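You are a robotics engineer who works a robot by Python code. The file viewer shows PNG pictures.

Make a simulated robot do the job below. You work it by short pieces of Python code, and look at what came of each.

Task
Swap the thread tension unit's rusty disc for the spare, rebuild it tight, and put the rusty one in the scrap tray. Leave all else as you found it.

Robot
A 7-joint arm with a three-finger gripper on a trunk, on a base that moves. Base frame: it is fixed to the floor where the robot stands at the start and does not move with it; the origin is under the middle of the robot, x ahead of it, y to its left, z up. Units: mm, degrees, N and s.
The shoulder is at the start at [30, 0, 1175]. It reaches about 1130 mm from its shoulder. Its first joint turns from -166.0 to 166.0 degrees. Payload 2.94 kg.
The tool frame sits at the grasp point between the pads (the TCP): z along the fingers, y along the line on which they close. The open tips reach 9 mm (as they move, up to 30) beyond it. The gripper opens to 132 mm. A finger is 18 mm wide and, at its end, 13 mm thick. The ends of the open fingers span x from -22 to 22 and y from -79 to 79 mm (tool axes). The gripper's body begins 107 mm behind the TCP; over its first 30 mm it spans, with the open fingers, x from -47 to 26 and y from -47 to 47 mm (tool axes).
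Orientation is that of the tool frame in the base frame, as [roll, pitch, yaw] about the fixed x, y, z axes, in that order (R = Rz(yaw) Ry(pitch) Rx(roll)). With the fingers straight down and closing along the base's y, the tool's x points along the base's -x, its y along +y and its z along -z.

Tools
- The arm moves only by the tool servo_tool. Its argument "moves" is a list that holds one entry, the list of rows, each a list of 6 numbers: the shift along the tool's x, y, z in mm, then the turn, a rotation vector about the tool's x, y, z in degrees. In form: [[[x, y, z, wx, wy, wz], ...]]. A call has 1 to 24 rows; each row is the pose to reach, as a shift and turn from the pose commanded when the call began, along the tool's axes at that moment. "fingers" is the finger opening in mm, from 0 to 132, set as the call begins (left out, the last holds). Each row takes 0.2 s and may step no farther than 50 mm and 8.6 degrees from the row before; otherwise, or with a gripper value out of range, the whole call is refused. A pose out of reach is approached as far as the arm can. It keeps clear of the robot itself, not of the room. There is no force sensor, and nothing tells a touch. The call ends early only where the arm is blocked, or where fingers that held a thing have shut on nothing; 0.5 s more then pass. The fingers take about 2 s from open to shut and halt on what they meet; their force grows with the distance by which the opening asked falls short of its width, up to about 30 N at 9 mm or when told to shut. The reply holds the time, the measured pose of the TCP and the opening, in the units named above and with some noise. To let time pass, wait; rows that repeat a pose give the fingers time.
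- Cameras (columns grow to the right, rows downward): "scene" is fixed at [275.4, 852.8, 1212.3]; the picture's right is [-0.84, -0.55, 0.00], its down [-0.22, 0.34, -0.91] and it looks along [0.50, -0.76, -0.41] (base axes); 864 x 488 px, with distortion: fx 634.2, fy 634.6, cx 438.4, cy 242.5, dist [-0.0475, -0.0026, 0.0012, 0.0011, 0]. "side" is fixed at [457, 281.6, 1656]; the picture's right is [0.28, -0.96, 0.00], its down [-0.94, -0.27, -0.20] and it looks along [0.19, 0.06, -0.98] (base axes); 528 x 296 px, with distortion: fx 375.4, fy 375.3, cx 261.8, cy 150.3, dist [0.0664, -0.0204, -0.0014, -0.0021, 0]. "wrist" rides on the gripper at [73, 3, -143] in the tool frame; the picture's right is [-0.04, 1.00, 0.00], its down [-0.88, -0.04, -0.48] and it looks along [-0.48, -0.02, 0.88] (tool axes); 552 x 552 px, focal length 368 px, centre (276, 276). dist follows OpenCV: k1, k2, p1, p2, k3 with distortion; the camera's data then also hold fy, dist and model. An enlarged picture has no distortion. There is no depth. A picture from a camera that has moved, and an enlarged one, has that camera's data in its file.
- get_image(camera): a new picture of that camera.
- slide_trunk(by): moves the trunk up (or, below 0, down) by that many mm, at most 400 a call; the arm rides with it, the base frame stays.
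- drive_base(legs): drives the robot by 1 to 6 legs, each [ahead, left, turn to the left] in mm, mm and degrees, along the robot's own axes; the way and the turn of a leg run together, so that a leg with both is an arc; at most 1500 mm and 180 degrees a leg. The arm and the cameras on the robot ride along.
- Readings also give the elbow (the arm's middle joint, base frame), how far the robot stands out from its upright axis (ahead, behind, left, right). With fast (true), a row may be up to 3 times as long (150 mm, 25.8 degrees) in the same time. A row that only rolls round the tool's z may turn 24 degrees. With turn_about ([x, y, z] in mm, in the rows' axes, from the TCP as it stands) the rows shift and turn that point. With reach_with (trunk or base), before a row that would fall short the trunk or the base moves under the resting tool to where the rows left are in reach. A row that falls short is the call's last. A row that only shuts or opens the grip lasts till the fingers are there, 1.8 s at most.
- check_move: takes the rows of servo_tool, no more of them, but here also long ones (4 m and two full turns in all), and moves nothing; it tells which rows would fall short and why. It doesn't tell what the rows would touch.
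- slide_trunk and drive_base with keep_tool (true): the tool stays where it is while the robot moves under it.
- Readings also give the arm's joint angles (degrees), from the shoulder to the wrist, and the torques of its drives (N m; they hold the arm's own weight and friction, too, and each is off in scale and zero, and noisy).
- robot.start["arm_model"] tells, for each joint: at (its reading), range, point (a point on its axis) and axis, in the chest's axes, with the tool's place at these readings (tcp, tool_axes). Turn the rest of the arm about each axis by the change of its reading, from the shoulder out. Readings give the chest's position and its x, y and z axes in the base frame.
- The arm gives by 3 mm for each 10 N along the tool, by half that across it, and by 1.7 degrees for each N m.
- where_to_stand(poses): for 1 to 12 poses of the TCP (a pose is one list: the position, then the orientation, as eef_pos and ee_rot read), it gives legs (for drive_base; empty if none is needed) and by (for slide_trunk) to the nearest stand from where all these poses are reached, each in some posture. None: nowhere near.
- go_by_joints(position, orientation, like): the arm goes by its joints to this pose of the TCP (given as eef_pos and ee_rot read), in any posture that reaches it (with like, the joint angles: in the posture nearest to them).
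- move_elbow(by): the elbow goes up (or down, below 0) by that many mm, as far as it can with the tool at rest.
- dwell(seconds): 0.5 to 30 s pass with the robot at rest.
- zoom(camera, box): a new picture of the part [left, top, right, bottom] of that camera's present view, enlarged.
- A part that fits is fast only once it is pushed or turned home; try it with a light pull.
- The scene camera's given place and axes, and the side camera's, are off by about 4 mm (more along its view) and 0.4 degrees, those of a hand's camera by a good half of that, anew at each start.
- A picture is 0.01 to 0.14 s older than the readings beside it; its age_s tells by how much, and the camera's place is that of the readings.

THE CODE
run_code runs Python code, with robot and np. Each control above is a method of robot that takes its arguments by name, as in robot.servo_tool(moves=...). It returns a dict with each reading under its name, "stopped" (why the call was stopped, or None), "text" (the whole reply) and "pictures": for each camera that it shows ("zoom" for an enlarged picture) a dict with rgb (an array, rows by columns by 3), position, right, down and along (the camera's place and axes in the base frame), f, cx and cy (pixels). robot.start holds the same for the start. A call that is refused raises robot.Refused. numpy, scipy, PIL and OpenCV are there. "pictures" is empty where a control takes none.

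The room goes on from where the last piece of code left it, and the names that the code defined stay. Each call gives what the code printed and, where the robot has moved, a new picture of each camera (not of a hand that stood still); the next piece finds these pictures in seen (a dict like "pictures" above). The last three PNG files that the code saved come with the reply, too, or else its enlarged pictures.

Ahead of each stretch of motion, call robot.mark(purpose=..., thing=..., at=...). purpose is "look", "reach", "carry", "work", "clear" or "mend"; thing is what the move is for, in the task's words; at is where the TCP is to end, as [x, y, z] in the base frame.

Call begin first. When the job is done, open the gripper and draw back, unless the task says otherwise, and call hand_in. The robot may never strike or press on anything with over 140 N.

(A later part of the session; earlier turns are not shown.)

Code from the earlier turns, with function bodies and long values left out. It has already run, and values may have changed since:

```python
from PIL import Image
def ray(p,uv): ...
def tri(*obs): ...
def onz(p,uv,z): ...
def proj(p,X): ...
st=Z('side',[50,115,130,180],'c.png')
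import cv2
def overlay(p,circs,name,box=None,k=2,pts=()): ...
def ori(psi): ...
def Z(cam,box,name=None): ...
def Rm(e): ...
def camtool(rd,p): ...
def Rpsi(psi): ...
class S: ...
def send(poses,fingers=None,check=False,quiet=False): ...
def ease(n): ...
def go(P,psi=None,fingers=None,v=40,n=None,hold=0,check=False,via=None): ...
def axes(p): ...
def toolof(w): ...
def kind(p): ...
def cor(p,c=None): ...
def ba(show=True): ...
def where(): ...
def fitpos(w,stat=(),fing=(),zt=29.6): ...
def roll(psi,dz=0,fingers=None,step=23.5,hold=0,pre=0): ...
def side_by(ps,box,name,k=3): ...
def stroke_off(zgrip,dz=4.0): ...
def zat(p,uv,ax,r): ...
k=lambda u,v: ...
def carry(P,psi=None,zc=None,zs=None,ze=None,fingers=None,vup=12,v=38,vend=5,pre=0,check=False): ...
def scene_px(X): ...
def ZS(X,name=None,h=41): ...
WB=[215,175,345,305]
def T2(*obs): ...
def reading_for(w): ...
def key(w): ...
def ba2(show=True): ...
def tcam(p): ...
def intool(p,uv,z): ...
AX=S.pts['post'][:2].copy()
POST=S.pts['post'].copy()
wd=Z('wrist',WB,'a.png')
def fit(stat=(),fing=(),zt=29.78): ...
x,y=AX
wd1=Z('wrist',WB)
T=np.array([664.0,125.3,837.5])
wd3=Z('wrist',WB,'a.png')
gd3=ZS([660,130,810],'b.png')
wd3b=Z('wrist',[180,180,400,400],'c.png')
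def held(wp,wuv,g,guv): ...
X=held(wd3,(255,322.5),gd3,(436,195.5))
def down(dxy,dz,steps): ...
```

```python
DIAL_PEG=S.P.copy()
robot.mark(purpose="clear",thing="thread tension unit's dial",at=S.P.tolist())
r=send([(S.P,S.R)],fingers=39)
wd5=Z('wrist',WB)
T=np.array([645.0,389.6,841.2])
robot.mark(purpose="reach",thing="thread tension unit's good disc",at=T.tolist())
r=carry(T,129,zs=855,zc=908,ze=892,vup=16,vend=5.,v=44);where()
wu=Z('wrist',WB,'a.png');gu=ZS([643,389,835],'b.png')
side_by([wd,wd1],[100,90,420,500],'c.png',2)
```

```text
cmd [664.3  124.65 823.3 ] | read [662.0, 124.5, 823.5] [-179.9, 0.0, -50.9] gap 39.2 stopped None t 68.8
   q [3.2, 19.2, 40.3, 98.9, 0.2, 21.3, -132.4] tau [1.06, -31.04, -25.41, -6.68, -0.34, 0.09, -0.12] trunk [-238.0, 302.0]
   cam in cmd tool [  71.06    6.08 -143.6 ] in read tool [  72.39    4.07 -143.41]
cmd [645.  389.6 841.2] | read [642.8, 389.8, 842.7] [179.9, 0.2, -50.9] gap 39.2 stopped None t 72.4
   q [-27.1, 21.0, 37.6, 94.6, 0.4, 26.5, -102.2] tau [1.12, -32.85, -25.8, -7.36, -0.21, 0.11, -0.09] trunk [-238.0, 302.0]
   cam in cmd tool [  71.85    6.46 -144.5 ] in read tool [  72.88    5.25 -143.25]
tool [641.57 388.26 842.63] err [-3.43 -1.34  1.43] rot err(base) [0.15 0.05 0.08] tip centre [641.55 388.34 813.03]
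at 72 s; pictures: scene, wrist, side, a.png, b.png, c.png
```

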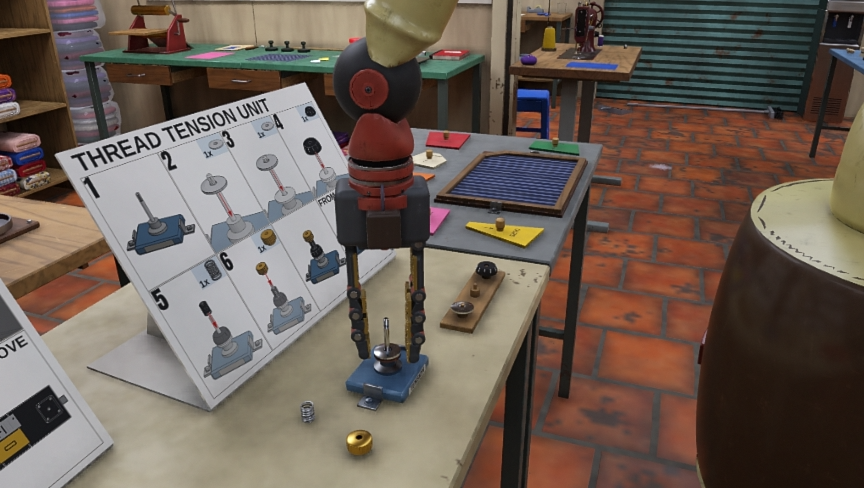

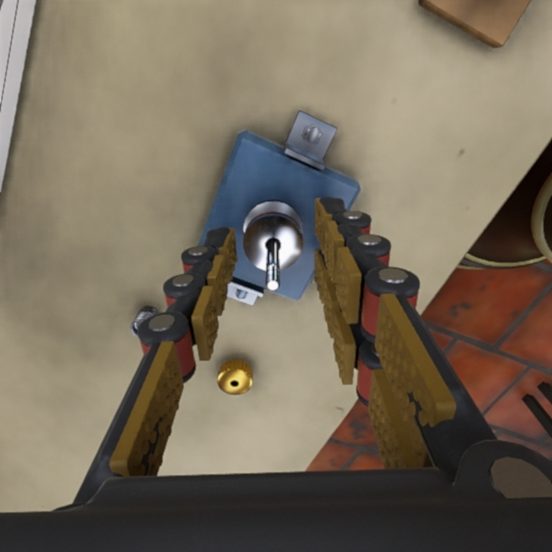

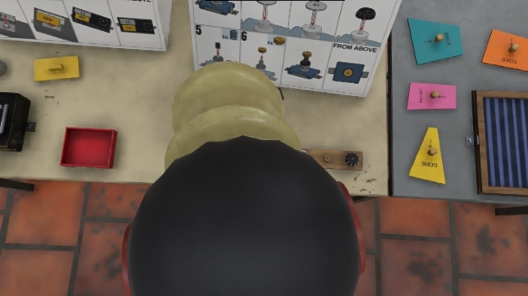

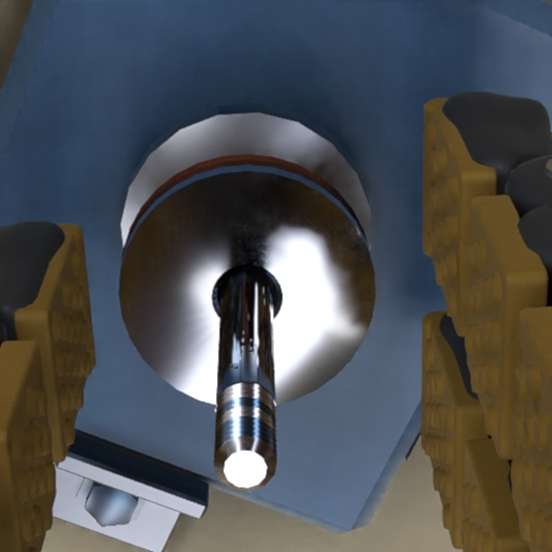

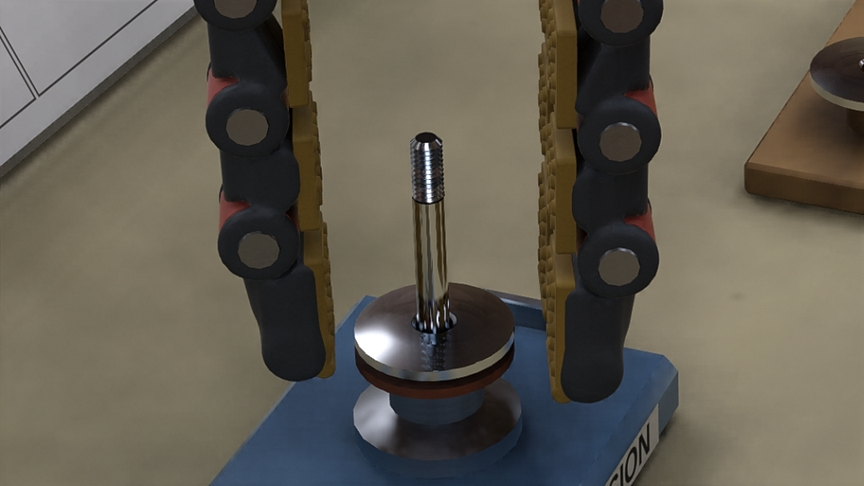

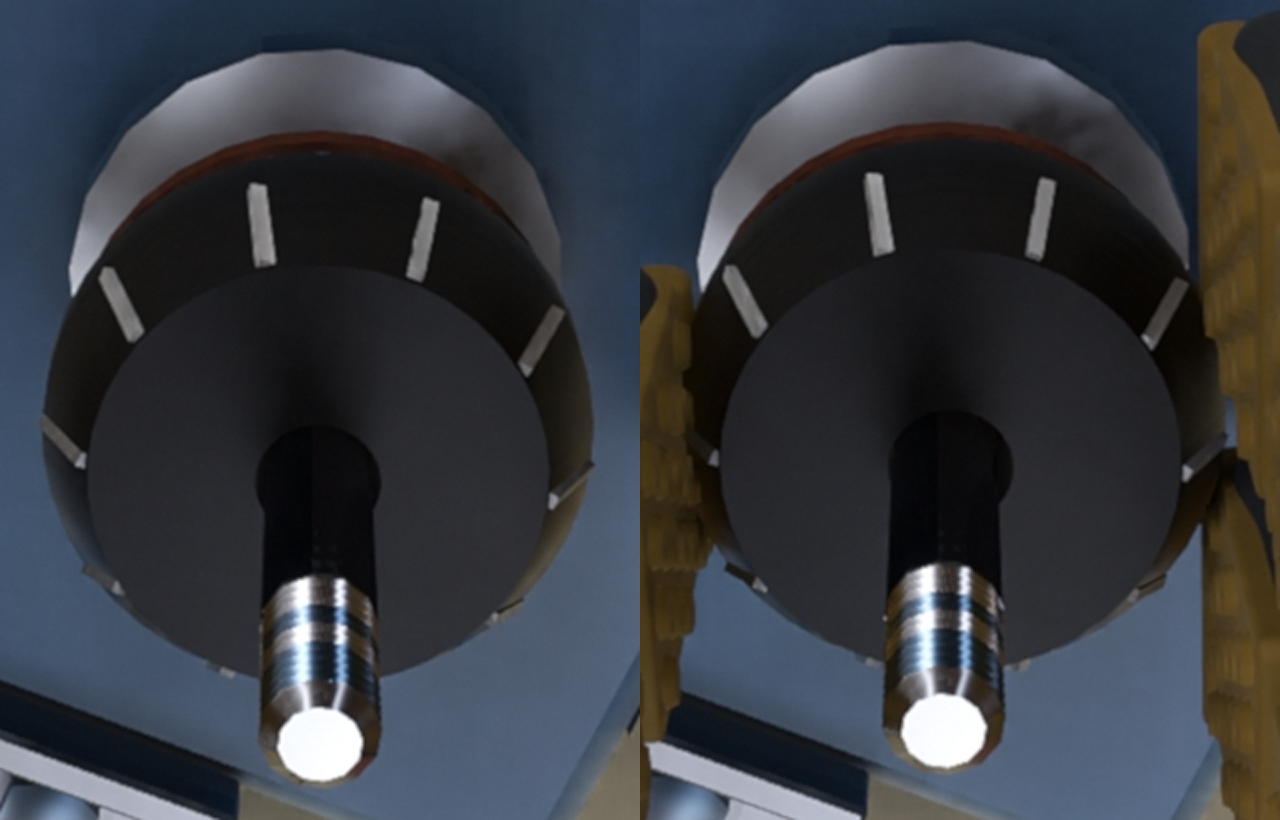

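```python
P,R=fit([(wu,POST,(245,469))],[(gu,(-9,-19.6),(335,377)),(gu,(-22,19.6),(552,403))])
print('rim top',zat(gu,(434,372),AX,15),'rim bot',zat(gu,(434,381.5),AX,15),'low top',zat(gu,(435,390),AX,15),'low bot',zat(gu,(435,399),AX,15),'back',zat(gu,(434,283),AX,-15))
overlay(cor(gu),[(x,y,816.1,15),(x,y,814,15),(x,y,812.1,15)],'a.png',[290,270,590,420],4)
print(intool(wu,(247.5,296),P[2]-817))
```

```text
tool [641.85 388.74 842.65] minus cmd [-3.15 -0.86  1.45] tips z 812.87 res [-0.62 -0.53 -0.03 -0.09  0.16  0.12 -0.12 -0.02  0.06 -0.33 -0.68  0.35]
  in tool [  0.74  -0.97 -14.6 ]
rim top (816.04, -0.24) rim bot (813.95, -0.31) low top (812.06, -0.19) low bot (810.06, -0.26) back (815.88, 0.42)
[ 0.91 -0.86 25.65]
at 72 s; pictures: a.png
```

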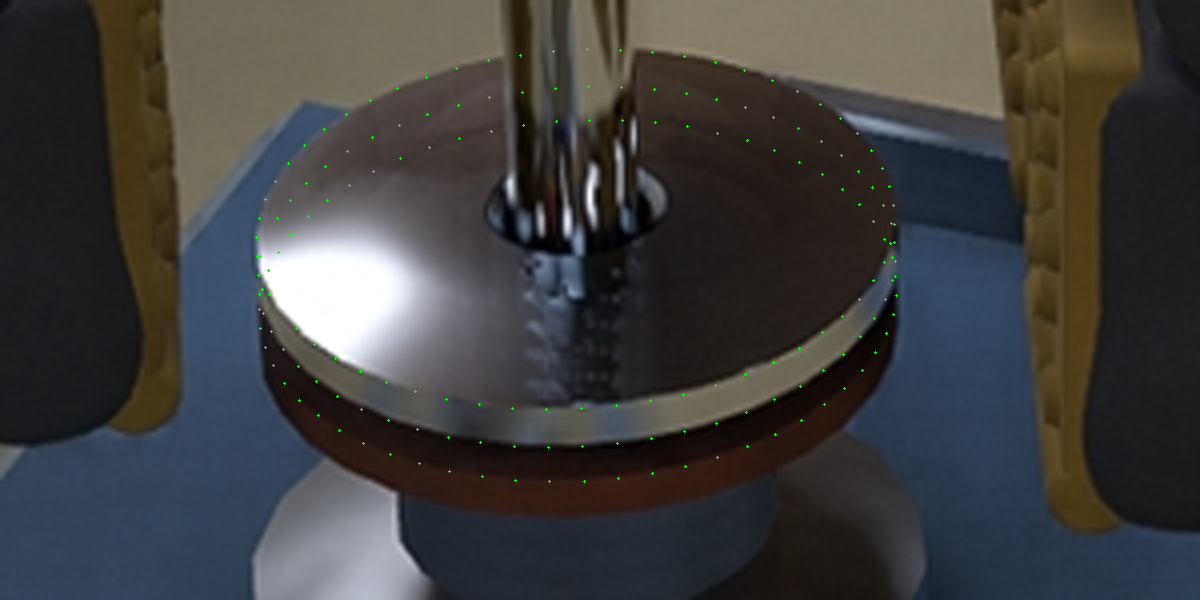

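```python
T=S.P+S.R@[0.7,-1.0,0.7]
robot.mark(purpose="reach",thing="thread tension unit's good disc",at=T.tolist())
r=go(T,fingers=24,n=1,hold=3);where()
wu1=Z('wrist',WB,'a.png');gu1=ZS([643,389,835],'b.png')
```

```text
cmd [646.22 389.69 840.5 ] | read [644.0, 389.9, 841.5] [179.8, 0.2, -50.9] gap 27.7 stopped None t 73.2
   q [-27.1, 21.3, 37.5, 94.3, 0.3, 26.7, -102.2] tau [1.86, -32.36, -26.63, -7.71, -0.28, 0.25, -0.04] trunk [-238.0, 302.0]
   cam in cmd tool [  71.98    5.16 -143.9 ] in read tool [  73.03    4.2  -143.14]
tool [643.61 388.96 841.37] err [-2.61 -0.73  0.87] rot err(base) [0.09 0.17 0.03] tip centre [643.52 389.   811.77]
at 73 s; pictures: scene, wrist, side, a.png, b.png
```

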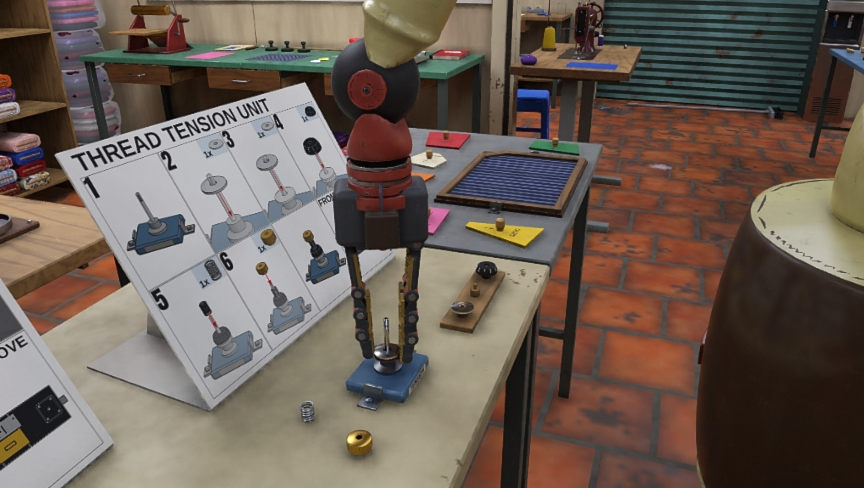

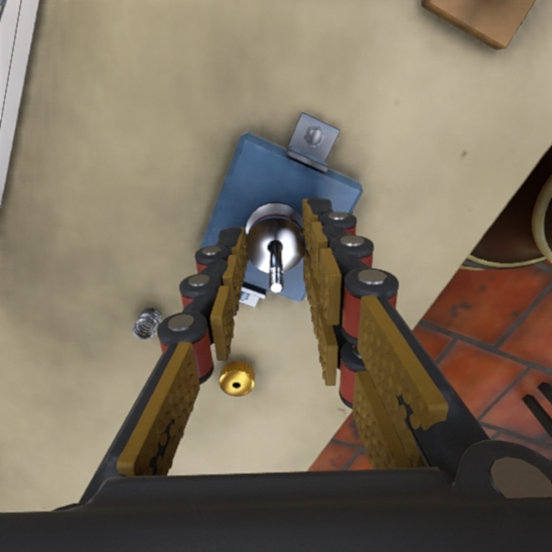

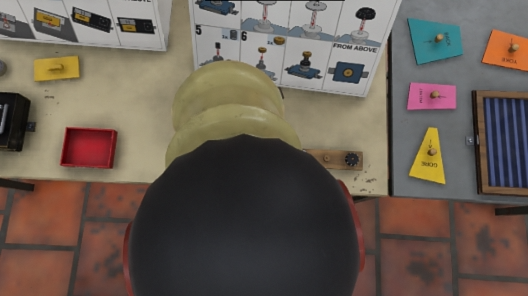

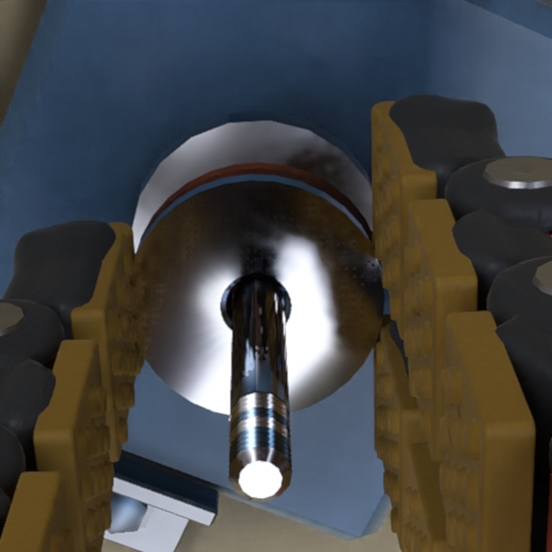

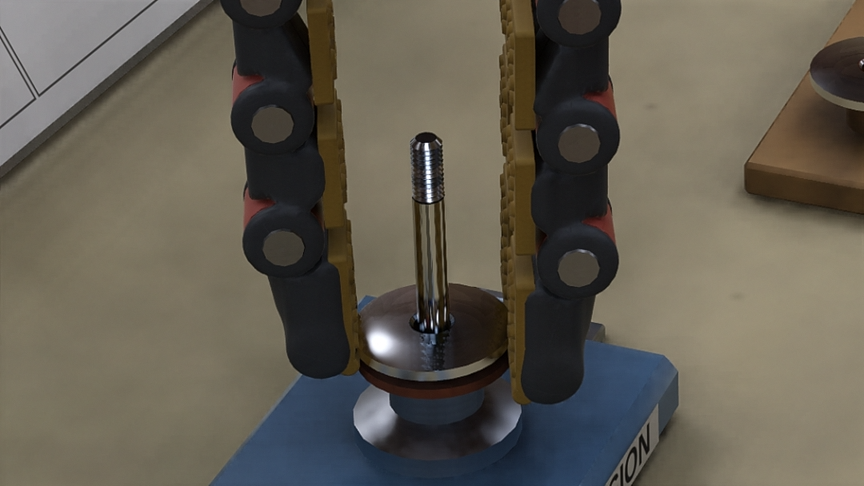

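```python
UP_UNIT=S.P.copy()
robot.mark(purpose="carry",thing="thread tension unit's good disc",at=[651.6,181,823])
r=go(S.P+[0,0,14],n=3);where()
wu2=Z('wrist',WB,'a.png');gu2=ZS([643,389,835],'b.png')
```

```text
cmd [646.22 389.69 854.5 ] | read [643.8, 389.5, 855.9] [179.9, 0.2, -50.9] gap 27.7 stopped None t 74.2
   q [-27.1, 20.0, 36.9, 94.9, 0.3, 27.9, -102.2] tau [1.37, -31.95, -28.36, -8.48, -0.27, 0.21, -0.04] trunk [-238.0, 302.0]
   cam in cmd tool [  72.86    6.14 -144.1 ] in read tool [  73.73    4.52 -142.95]
tool [643.31 387.63 855.59] err [-2.91 -2.05  1.09] rot err(base) [0.1  0.18 0.11] tip centre [643.22 387.69 825.99]
at 74 s; pictures: scene, wrist, side, a.png, b.png
```

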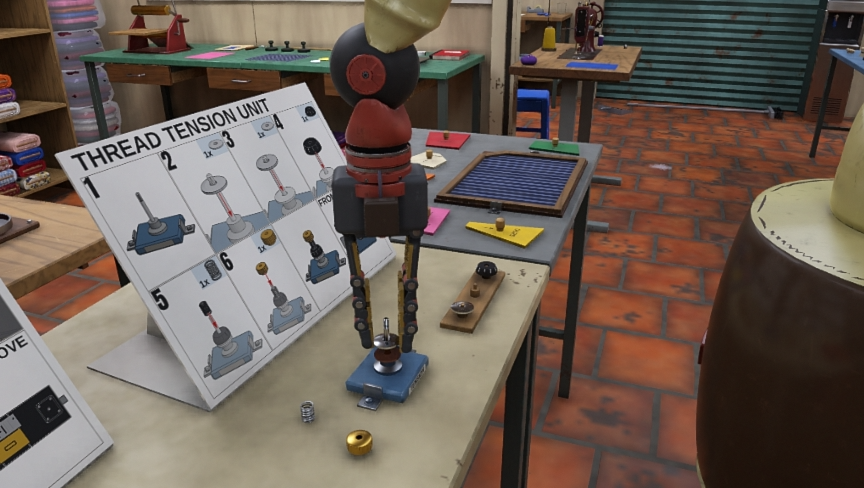

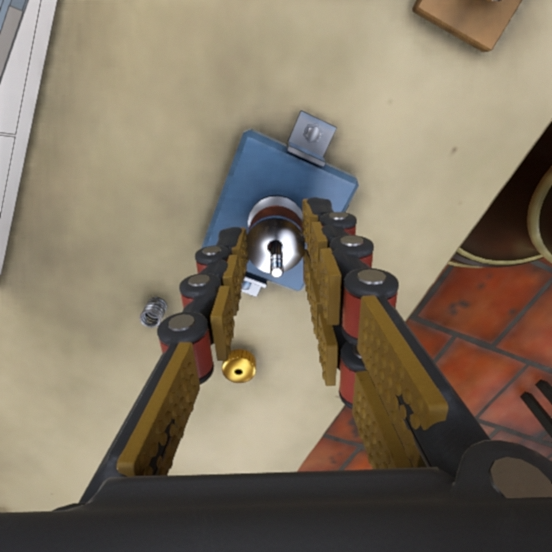

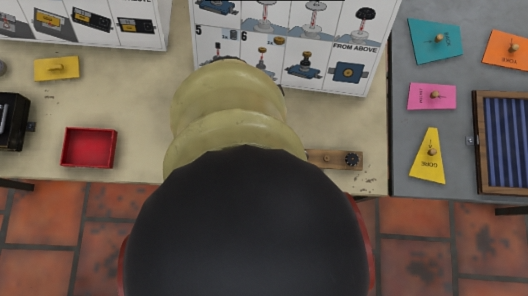

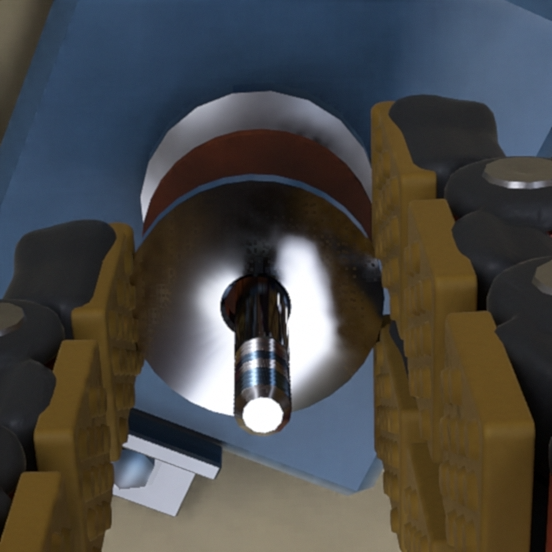

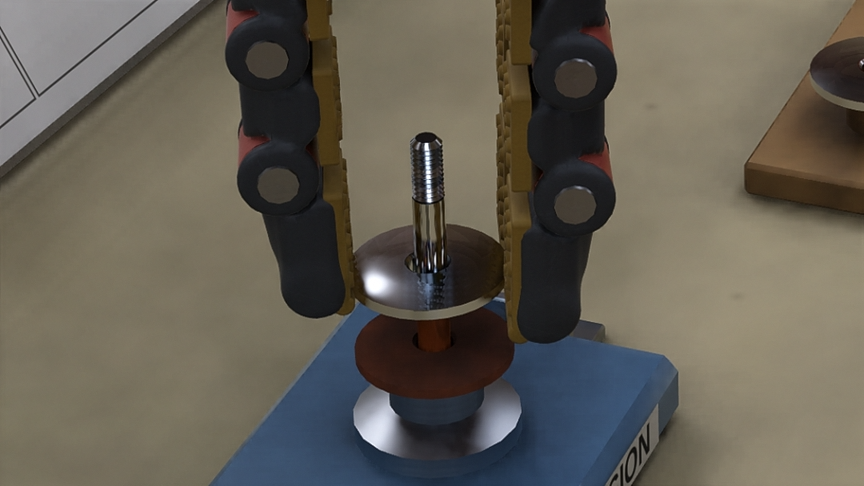

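```python
T=np.array([651.6,180.9,836.0])
r=carry(T,129,zs=892,zc=904,ze=858,vup=8,vend=8.,v=44);where()
wu3=Z('wrist',WB,'a.png');gu3=ZS([650,180,810],'b.png');wu3b=Z('wrist',[190,265,282,357],'c.png')
```

```text
cmd [651.6 180.9 836. ] | read [649.7, 181.2, 837.5] [179.8, 0.2, -50.9] gap 27.7 stopped None t 77.5
   q [-3.7, 16.4, 40.8, 100.6, 0.3, 22.1, -125.6] tau [0.94, -30.32, -25.27, -6.99, -0.05, 0.13, -0.21] trunk [-238.0, 302.0]
   cam in cmd tool [  72.64    5.16 -143.7 ] in read tool [  73.56    4.5  -142.44]
tool [649.44 179.29 836.51] err [-2.16 -1.61  0.51] rot err(base) [-0.05  0.14  0.07] tip centre [649.36 179.27 806.91]
at 78 s; pictures: scene, wrist, side, a.png, b.png, c.png
```

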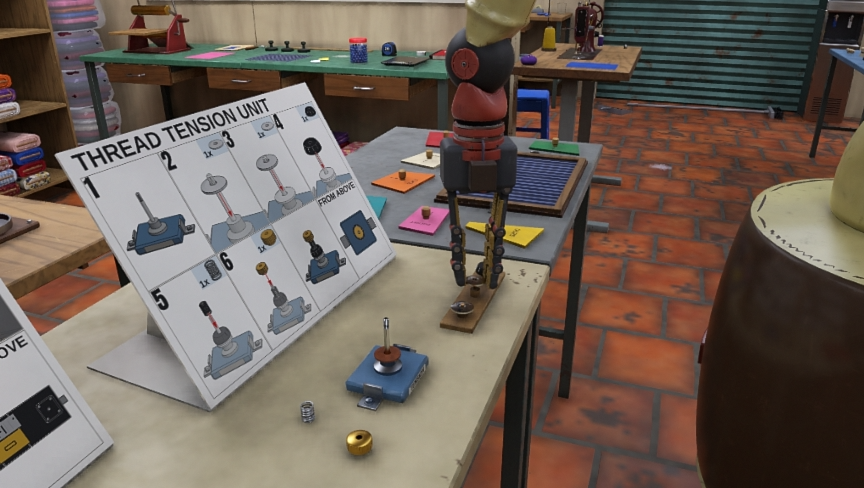

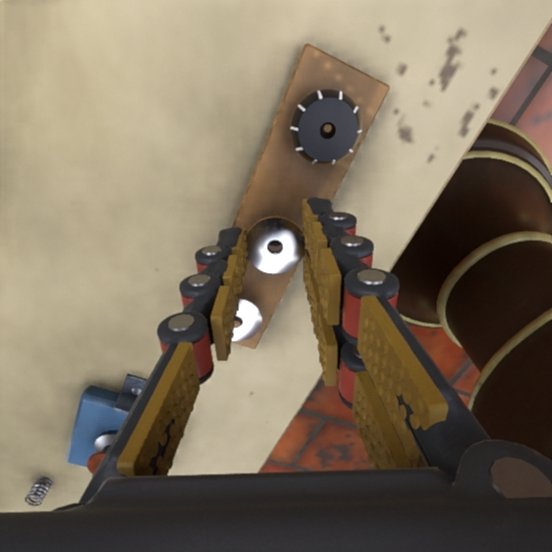

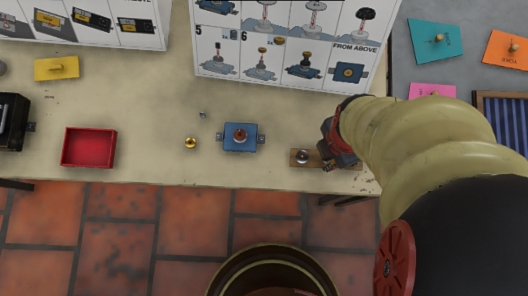

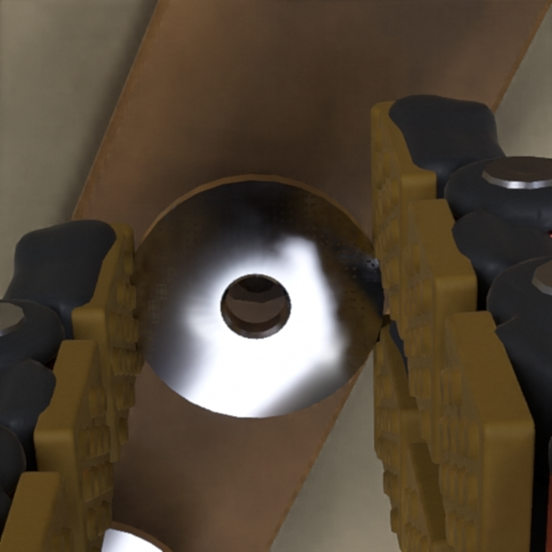

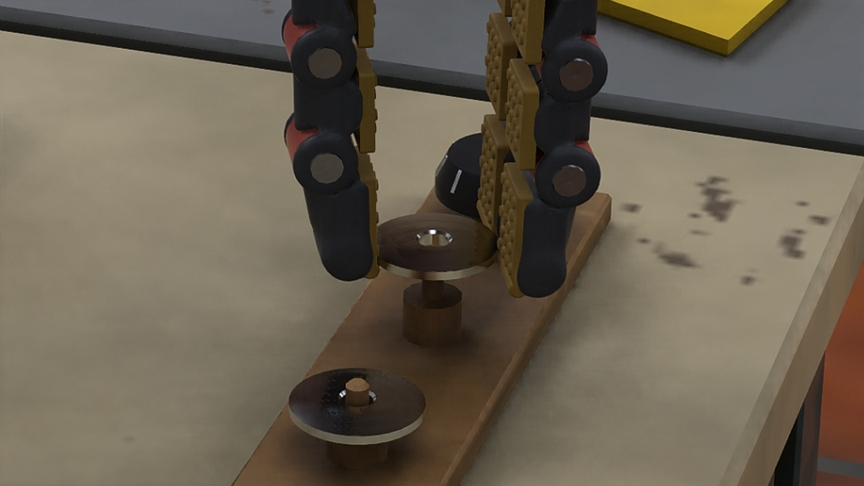

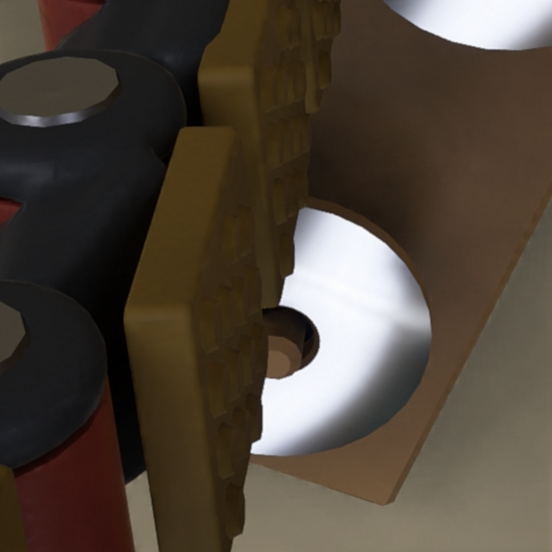

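```python
P,R=fit([(wu3b,S.pts['peg0'],(277,363)),(wu3,S.pts['peg1'],(256.5,281))],[(gu3,(-9,-13.9),(378,278))],zt=29.5)
X=held(wu3,(256,306),gu3,(434.5,238.5));print('peg1',S.pts['peg1'],S.pts['peg1']-X)
print('spare hole top',zat(gu3,(357.5,398),S.pts['peg0'],0),'rim',zat(gu3,(357,435.5),S.pts['peg0'],15),zat(gu3,(357,444),S.pts['peg0'],15),'shoulder',zat(gu3,(433,309),S.pts['peg1'],6.9))
```

```text
tool [649.89 180.7  837.13] minus cmd [-1.71 -0.2   1.13] tips z 807.63 res [ 0.59  0.83  0.23  0.8   0.17  0.13 -0.57  2.02  0.25 -1.94 -0.26 -1.03]
  in tool [-51.91 -24.92  32.38]
  in tool [ 0.27  0.2  32.14]
held [649.47 180.65 812.13] [0.22, 0.22] in tool [-0.15  0.3  25.01]
peg1 [649.78 180.4  804.99] [ 0.31 -0.25 -7.14]
spare hole top (801.0, 0.18) rim (800.34, 0.22) (798.22, 0.25) shoulder (797.17, 0.45)
at 78 s; pictures: none, as the robot has not moved
```

```python
r=down([0.3,-0.25],11.1,[2,4,3.5,1.6]);where()
wu4=Z('wrist',WB,'a.png');gu4=ZS([650,180,810],'b.png')
```

```text
cmd [651.9  180.65 824.9 ] | read [652.0, 180.2, 826.7] [179.8, 0.2, -50.9] gap 27.7 stopped None t 78.7
   q [-3.5, 17.6, 41.3, 99.9, 0.4, 21.0, -125.9] tau [1.29, -29.74, -25.58, -6.68, -0.14, 0.18, 0.03] trunk [-238.0, 302.0]
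   cam in cmd tool [  73.13    5.43 -144.6 ] in read tool [  72.21    5.85 -143.03]
tool [649.75 178.66 826.4 ] err [-2.15 -1.99  1.5 ] rot err(base) [0.03 0.16 0.11] tip centre [649.67 178.68 796.8 ]
at 79 s; pictures: scene, wrist, side, a.png, b.png
```

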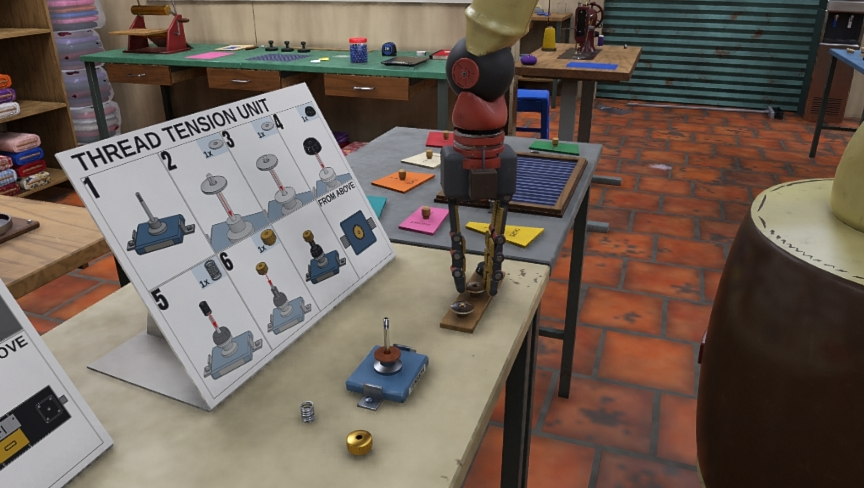

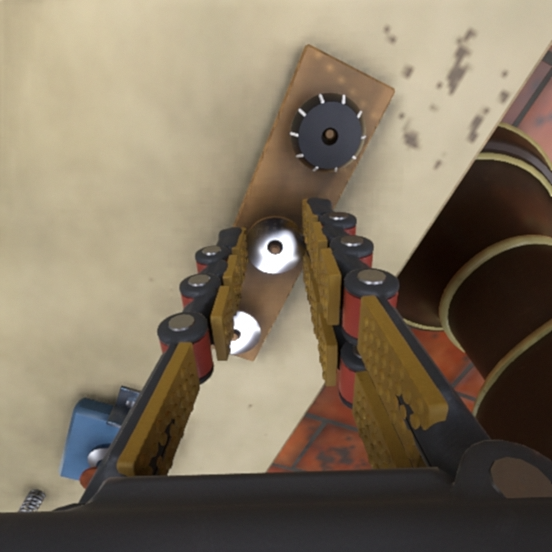

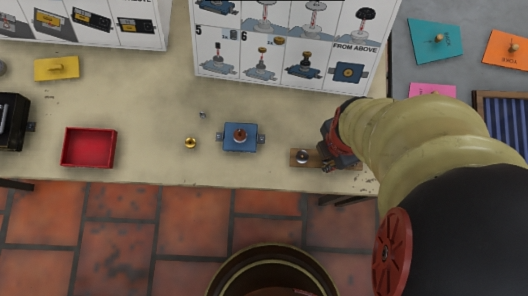

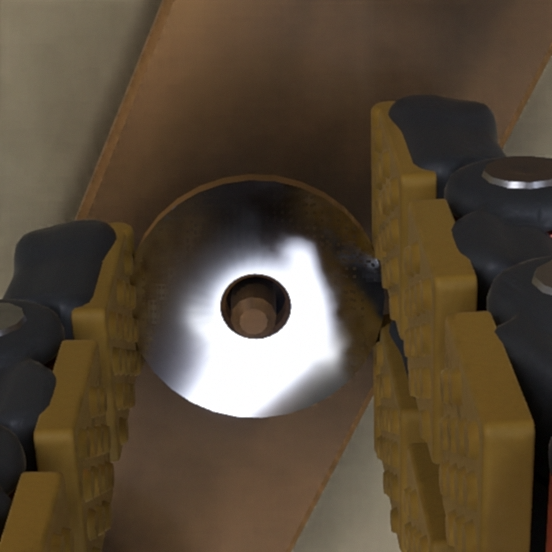

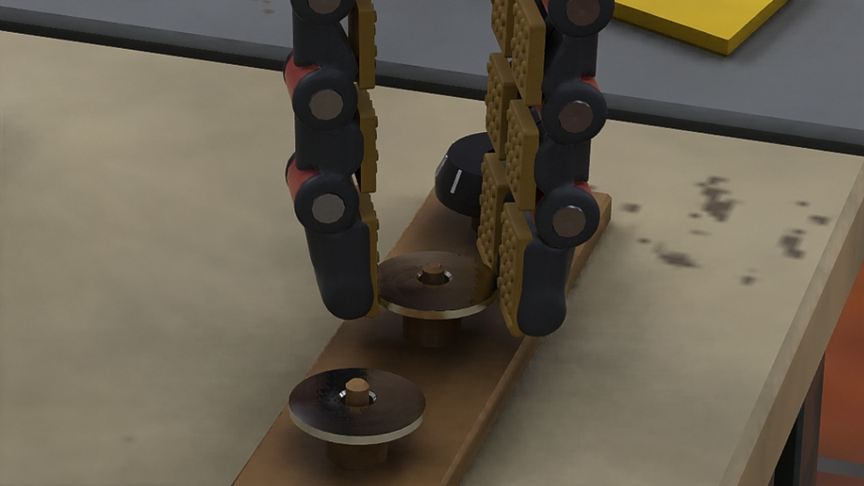

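```python
UP_PEG=S.P.copy()
robot.mark(purpose="clear",thing="thread tension unit's good disc",at=S.P.tolist())
r=send([(S.P+[0,0,-.4],S.R)]*3,fingers=39)
T=np.array([645.7,389.5,836.2])
robot.mark(purpose="reach",thing="rusty disc",at=T.tolist())
r=carry(T,129,zs=855,zc=908,ze=892,vup=16,vend=5.,v=44);where()
wr=Z('wrist',WB,'a.png');gr=ZS([643,389,835],'b.png');gp=ZS([650,180,810],'c.png')
```

```text
cmd [651.9  180.65 824.5 ] | read [652.1, 180.5, 826.3] [179.8, 0.2, -50.9] gap 37.9 stopped None t 80.1
   q [-3.5, 17.7, 41.3, 99.9, 0.2, 21.1, -125.6] tau [1.9, -30.13, -25.25, -6.67, -0.28, 0.14, -0.13] trunk [-238.0, 302.0]
   cam in cmd tool [  72.87    4.96 -144.7 ] in read tool [  72.12    5.65 -143.13]
cmd [645.7 389.5 836.2] | read [645.3, 388.1, 837.8] [179.8, 0.2, -50.9] gap 37.9 stopped None t 83.6
   q [-27.0, 21.5, 38.1, 93.7, 0.3, 26.6, -102.2] tau [1.59, -33.52, -26.16, -7.05, -0.23, 0.17, -0.14] trunk [-238.0, 302.0]
   cam in cmd tool [  73.26    5.03 -145.1 ] in read tool [  71.92    4.46 -143.74]
tool [643.88 387.63 838.22] err [-1.82 -1.87  2.02] rot err(base) [0.02 0.19 0.12] tip centre [643.78 387.65 808.62]
at 84 s; pictures: scene, wrist, side, a.png, b.png, c.png
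```

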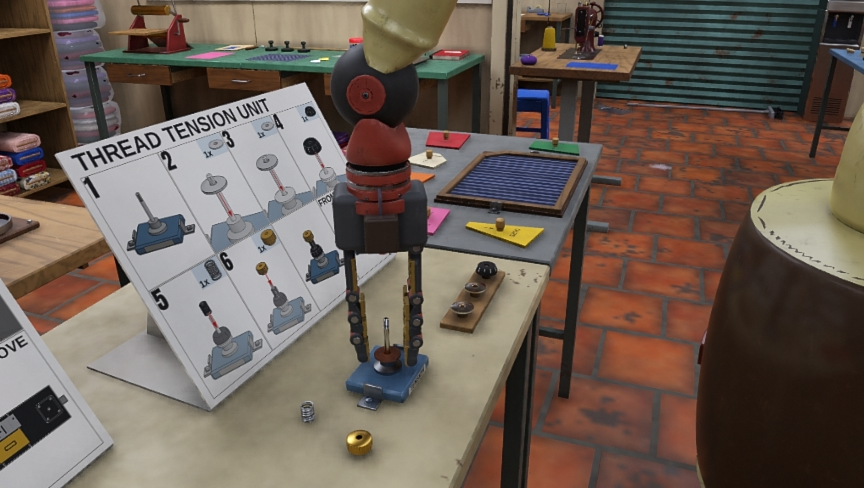

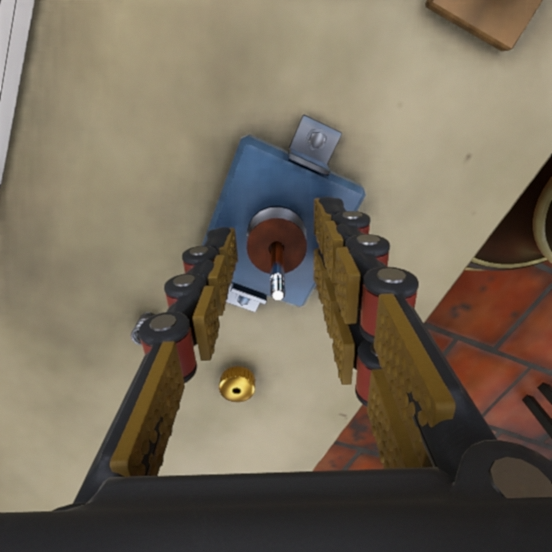

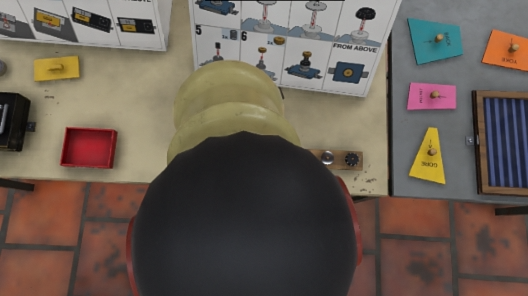

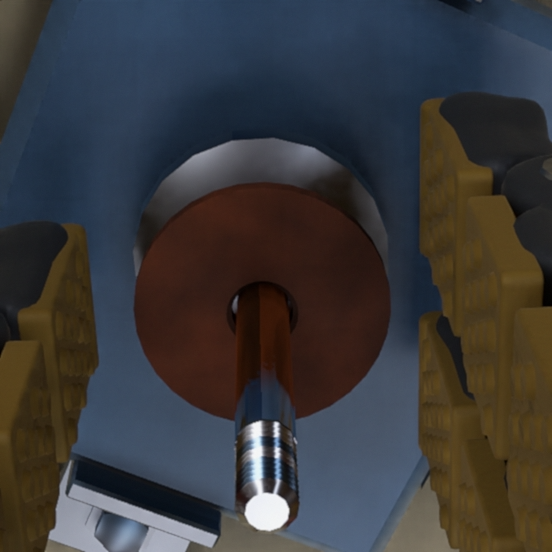

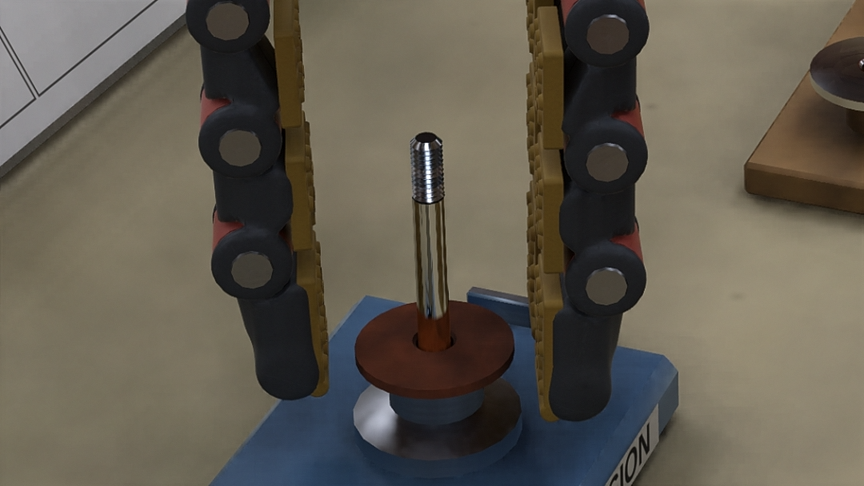

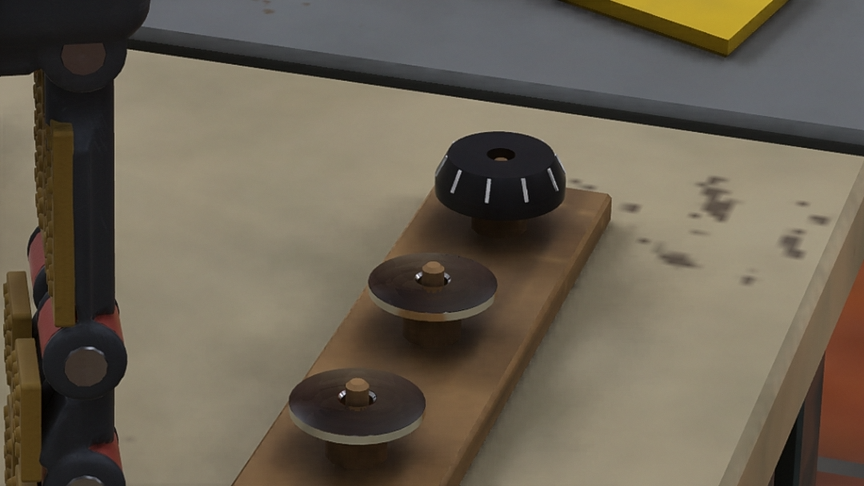

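```python
P,R=fit([(wr,POST,(266.5,511))],[(gr,(-9,-19),(328,396)),(gr,(-22,19),(540,421))])
cs=cor(st)
for zt_ in (800,805,810): print(zt_,[onz(cs,uv,zt_)[:2] for uv in [(158,56),(370,66),(348,239),(130,228)]])
print([onz(cs,uv,779.5)[:2] for uv in [(384,77),(362,245)]])
lb=Z('side',[60,142,110,191],'b.png')
A=onz(cs,(130,228),806);B=onz(cs,(348,239),806)
uu,vv=np.meshgrid(np.linspace(0,1,880),np.linspace(812,772,320))
X=A[None,None]+(B-A)[None,None]*uu[...,None];X[...,2]=vv
uv=proj(cor(lb),X.reshape(-1,3)).reshape(320,880,2).astype(np.float32)
Image.fromarray(cv2.remap(np.ascontiguousarray(lb['rgb']),uv[...,0],uv[...,1],cv2.INTER_CUBIC)).save('a.png')
```

```text
tool [644.33 388.64 837.63] minus cmd [-1.37 -0.86  1.43] tips z 807.85 res [-0.48  1.41 -0.7  -0.05  0.13  0.17 -0.08  0.13  1.35 -1.02 -1.34  0.43]
  in tool [ -0.92   0.95 -19.62]
800 [array([548.91, 778.47]), array([574.61, 672.56]), array([487.71, 651.29]), array([462.05, 758.13])]
805 [array([548.39, 775.56]), array([573.94, 670.27]), array([487.54, 649.13]), array([462.03, 755.34])]
810 [array([547.86, 772.66]), array([573.26, 667.99]), array([487.37, 646.97]), array([462.01, 752.56])]
[array([573.9, 672.8]), array([487.53, 652.16])]
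at 84 s; pictures: b.png, a.png
```

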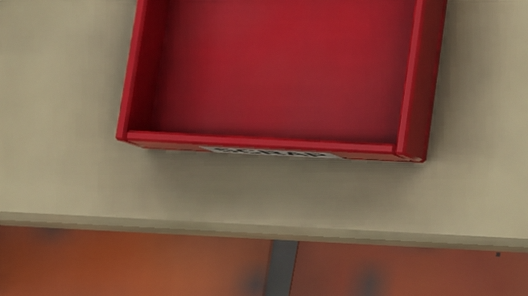

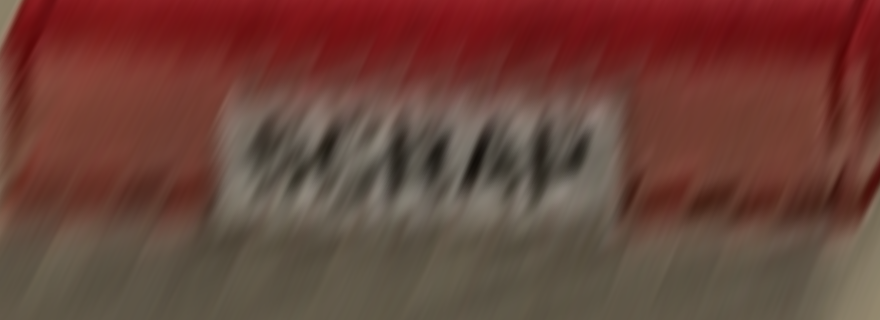

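```python
T=S.P+S.R@[-0.7,0.6,0]
robot.mark(purpose="reach",thing="rusty disc",at=T.tolist())
r=go(T,fingers=24,n=1,hold=3)
wr1=Z('wrist',WB,'c.png')
if 26<r['finger_gap']<30 and not r['stopped']:
    T=np.array([520.5,714,816.0])
    robot.mark(purpose="carry",thing="rusty disc",at=T.tolist())
    A=S.P.copy();zz=[3,10,20,31,42,54]
    lift=[(A+[0,0,z_],S.R) for z_ in zz]
    a,b=A+[0,0,54],T+[0,0,22];u=np.r_[(b-a)[:2]/np.linalg.norm((b-a)[:2]),0];a1,b1=np.r_[a[:2],905],np.r_[b[:2],890];ts=np.linspace(0,1,12)
    pts=np.array([(1-t)**2*a+2*t*(1-t)*a1+t*t*(a1+u*35) for t in ts]+[(1-t)**2*(b1-u*45)+2*t*(1-t)*b1+t*t*b for t in ts])
    s=np.r_[0,np.cumsum(np.linalg.norm(np.diff(pts,axis=0),axis=1))]
    poses=lift+[(np.array([np.interp(e*s[-1],s,pts[:,k_]) for k_ in range(3)]),Rpsi(129+e*64)) for e in ease(13)]+[(T+[0,0,z_],Rpsi(193)) for z_ in (8,0)]
    send(poses,check=True)
    r=send(poses);S.psi=193;where()
    wt=Z('wrist',[130,90,420,380],'a.png')
```

```text
cmd [644.79 389.67 836.2 ] | read [642.0, 389.7, 838.8] [180.0, 0.2, -50.9] gap 27.7 stopped None t 84.9
   q [-27.2, 21.3, 38.2, 93.9, 0.3, 26.3, -102.1] tau [1.7, -32.93, -26.76, -8.15, -0.36, 0.23, -0.08] trunk [-238.0, 302.0]
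   cam in cmd tool [  72.09    6.26 -146.  ] in read tool [  73.37    4.24 -143.66]
every row is in reach
cmd [520.5 714.  816. ] | read [519.0, 713.8, 819.2] [179.8, 0.0, 12.9] gap 27.7 stopped None t 89.7
   q [-59.0, 38.8, 30.1, 72.8, -0.1, 37.9, -133.7] tau [1.42, -41.33, -30.72, -10.06, -0.45, 0.32, -0.03] trunk [-238.0, 302.0]
   cam in cmd tool [  69.77    1.84 -145.1 ] in read tool [  71.28    2.36 -141.89]
tool [517.46 714.4  817.87] err [-3.04  0.4   1.87] rot err(base) [-0.04  0.01 -0.07] tip centre [517.46 714.38 788.27]
at 90 s; pictures: scene, wrist, side, c.png, a.png
```

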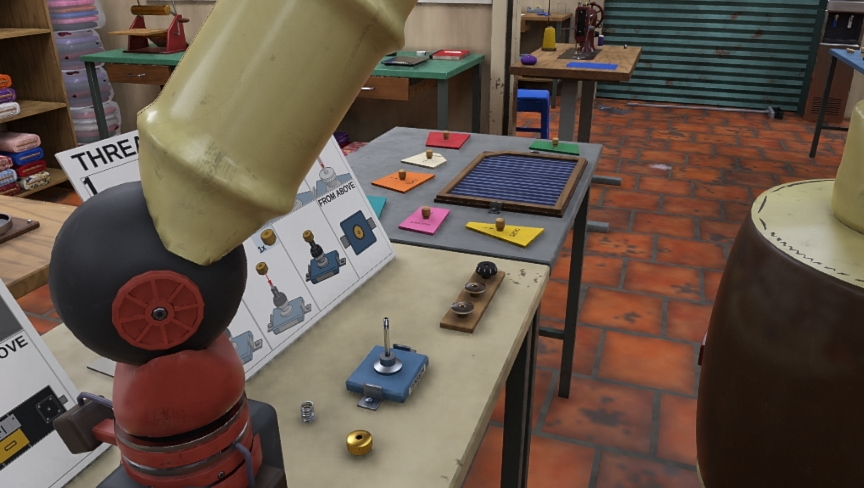

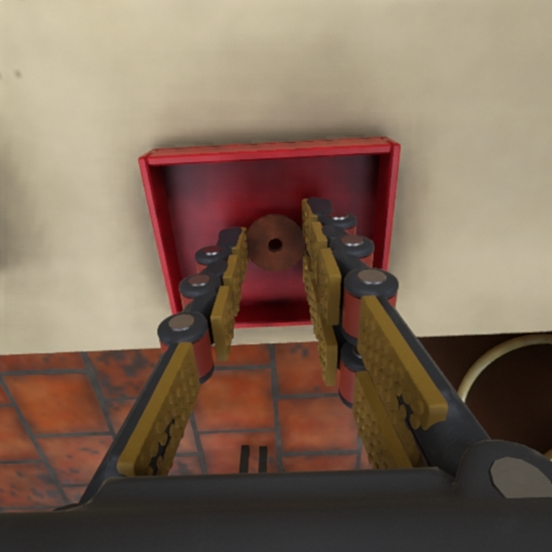

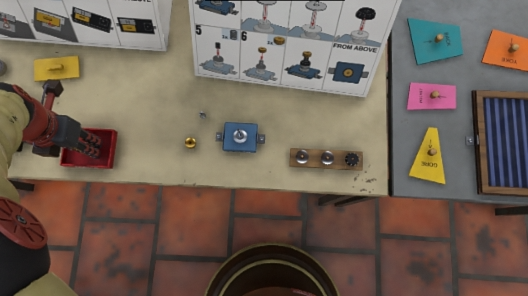

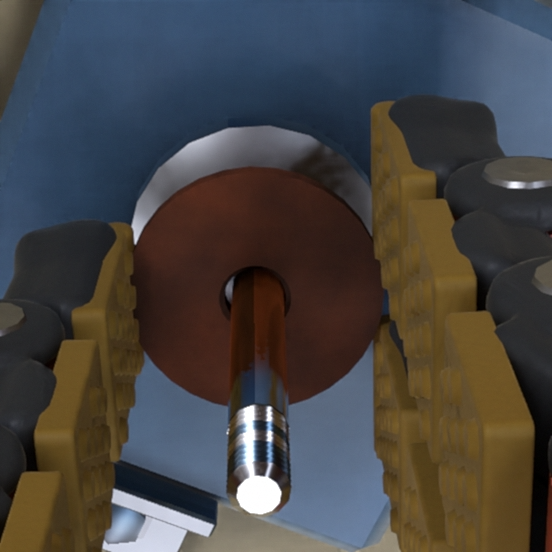

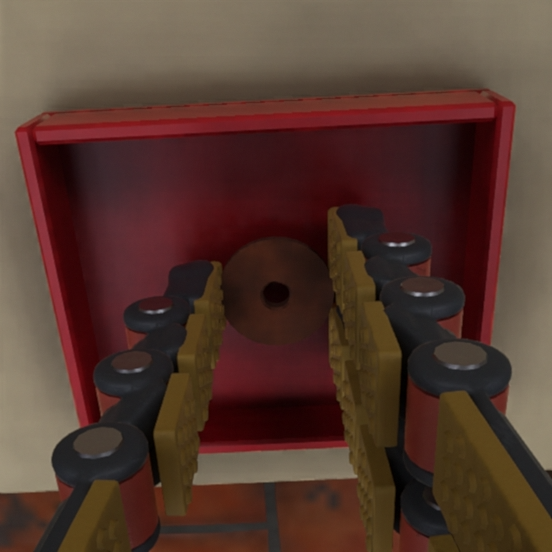

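```python
r=down([0,0],4,[2.5,1.5])
robot.mark(purpose="clear",thing="rusty disc",at=S.P.tolist())
r=send([(S.P,S.R)],fingers=40)
wt2=Z('wrist',[130,90,420,380],'c.png')
T=np.array([638.2,237.2,822.6])
robot.mark(purpose="reach",thing="spare disc",at=T.tolist())
A=S.P.copy()
pts=np.array([A,A+[0,0,40],A+[6,-25,80],A+[25,-100,102],[610,350,918],[632,262,890],T+[0,0,45],T+[0,0,20]])
for _ in range(3): pts=np.r_[[pts[0]],np.array([[.75*a+.25*b,.25*a+.75*b] for a,b in zip(pts[:-1],pts[1:])]).reshape(-1,3),[pts[-1]]]
s=np.r_[0,np.cumsum(np.linalg.norm(np.diff(pts,axis=0),axis=1))]
poses=[(np.array([np.interp(e*s[-1],s,pts[:,k_]) for k_ in range(3)]),Rpsi(193-64*np.clip((e-.08)/.87,0,1))) for e in ease(17)]+[(T+[0,0,z_],Rpsi(129)) for z_ in (6,0)]
r=send(poses);S.psi=129;where()
wp=Z('wrist',WB,'a.png');gp=ZS([636,237,810],'b.png')
```

```text
cmd [520.5 714.  812. ] | read [518.0, 715.2, 814.5] [179.8, 0.0, 12.9] gap 27.7 stopped None t 91.1
   q [-59.0, 39.1, 30.2, 72.7, -0.1, 37.7, -133.7] tau [1.21, -40.87, -30.39, -9.47, -0.29, 0.27, 0.02] trunk [-238.0, 302.0]
   cam in cmd tool [  70.15    2.44 -146.9 ] in read tool [  72.32    4.55 -144.38]
cmd [520.5 714.  812. ] | read [517.8, 715.4, 814.7] [179.8, 0.1, 12.9] gap 40.6 stopped None t 91.8
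   q [-59.0, 39.1, 30.2, 72.6, -0.1, 37.9, -133.7] tau [0.98, -40.91, -30.33, -9.67, -0.19, 0.18, -0.12] trunk [-238.0, 302.0]
   cam in cmd tool [  70.24    2.05 -147.  ] in read tool [  72.31    4.4  -144.41]
cmd [638.2 237.2 822.6] | read [634.6, 235.5, 826.0] [-179.9, 0.1, -50.9] gap 40.6 stopped None t 96.0
   q [-10.4, 16.2, 43.0, 100.3, 0.8, 20.2, -119.4] tau [1.66, -29.56, -25.45, -6.55, -0.28, 0.13, -0.1] trunk [-238.0, 302.0]
   cam in cmd tool [  72.69    6.37 -146.2 ] in read tool [  73.38    2.38 -142.93]
tool [635.07 235.37 825.87] err [-3.13 -1.83  3.27] rot err(base) [0.23 0.11 0.23] tip centre [635.01 235.49 796.27]
at 96 s; pictures: scene, wrist, side, c.png, a.png, b.png
```

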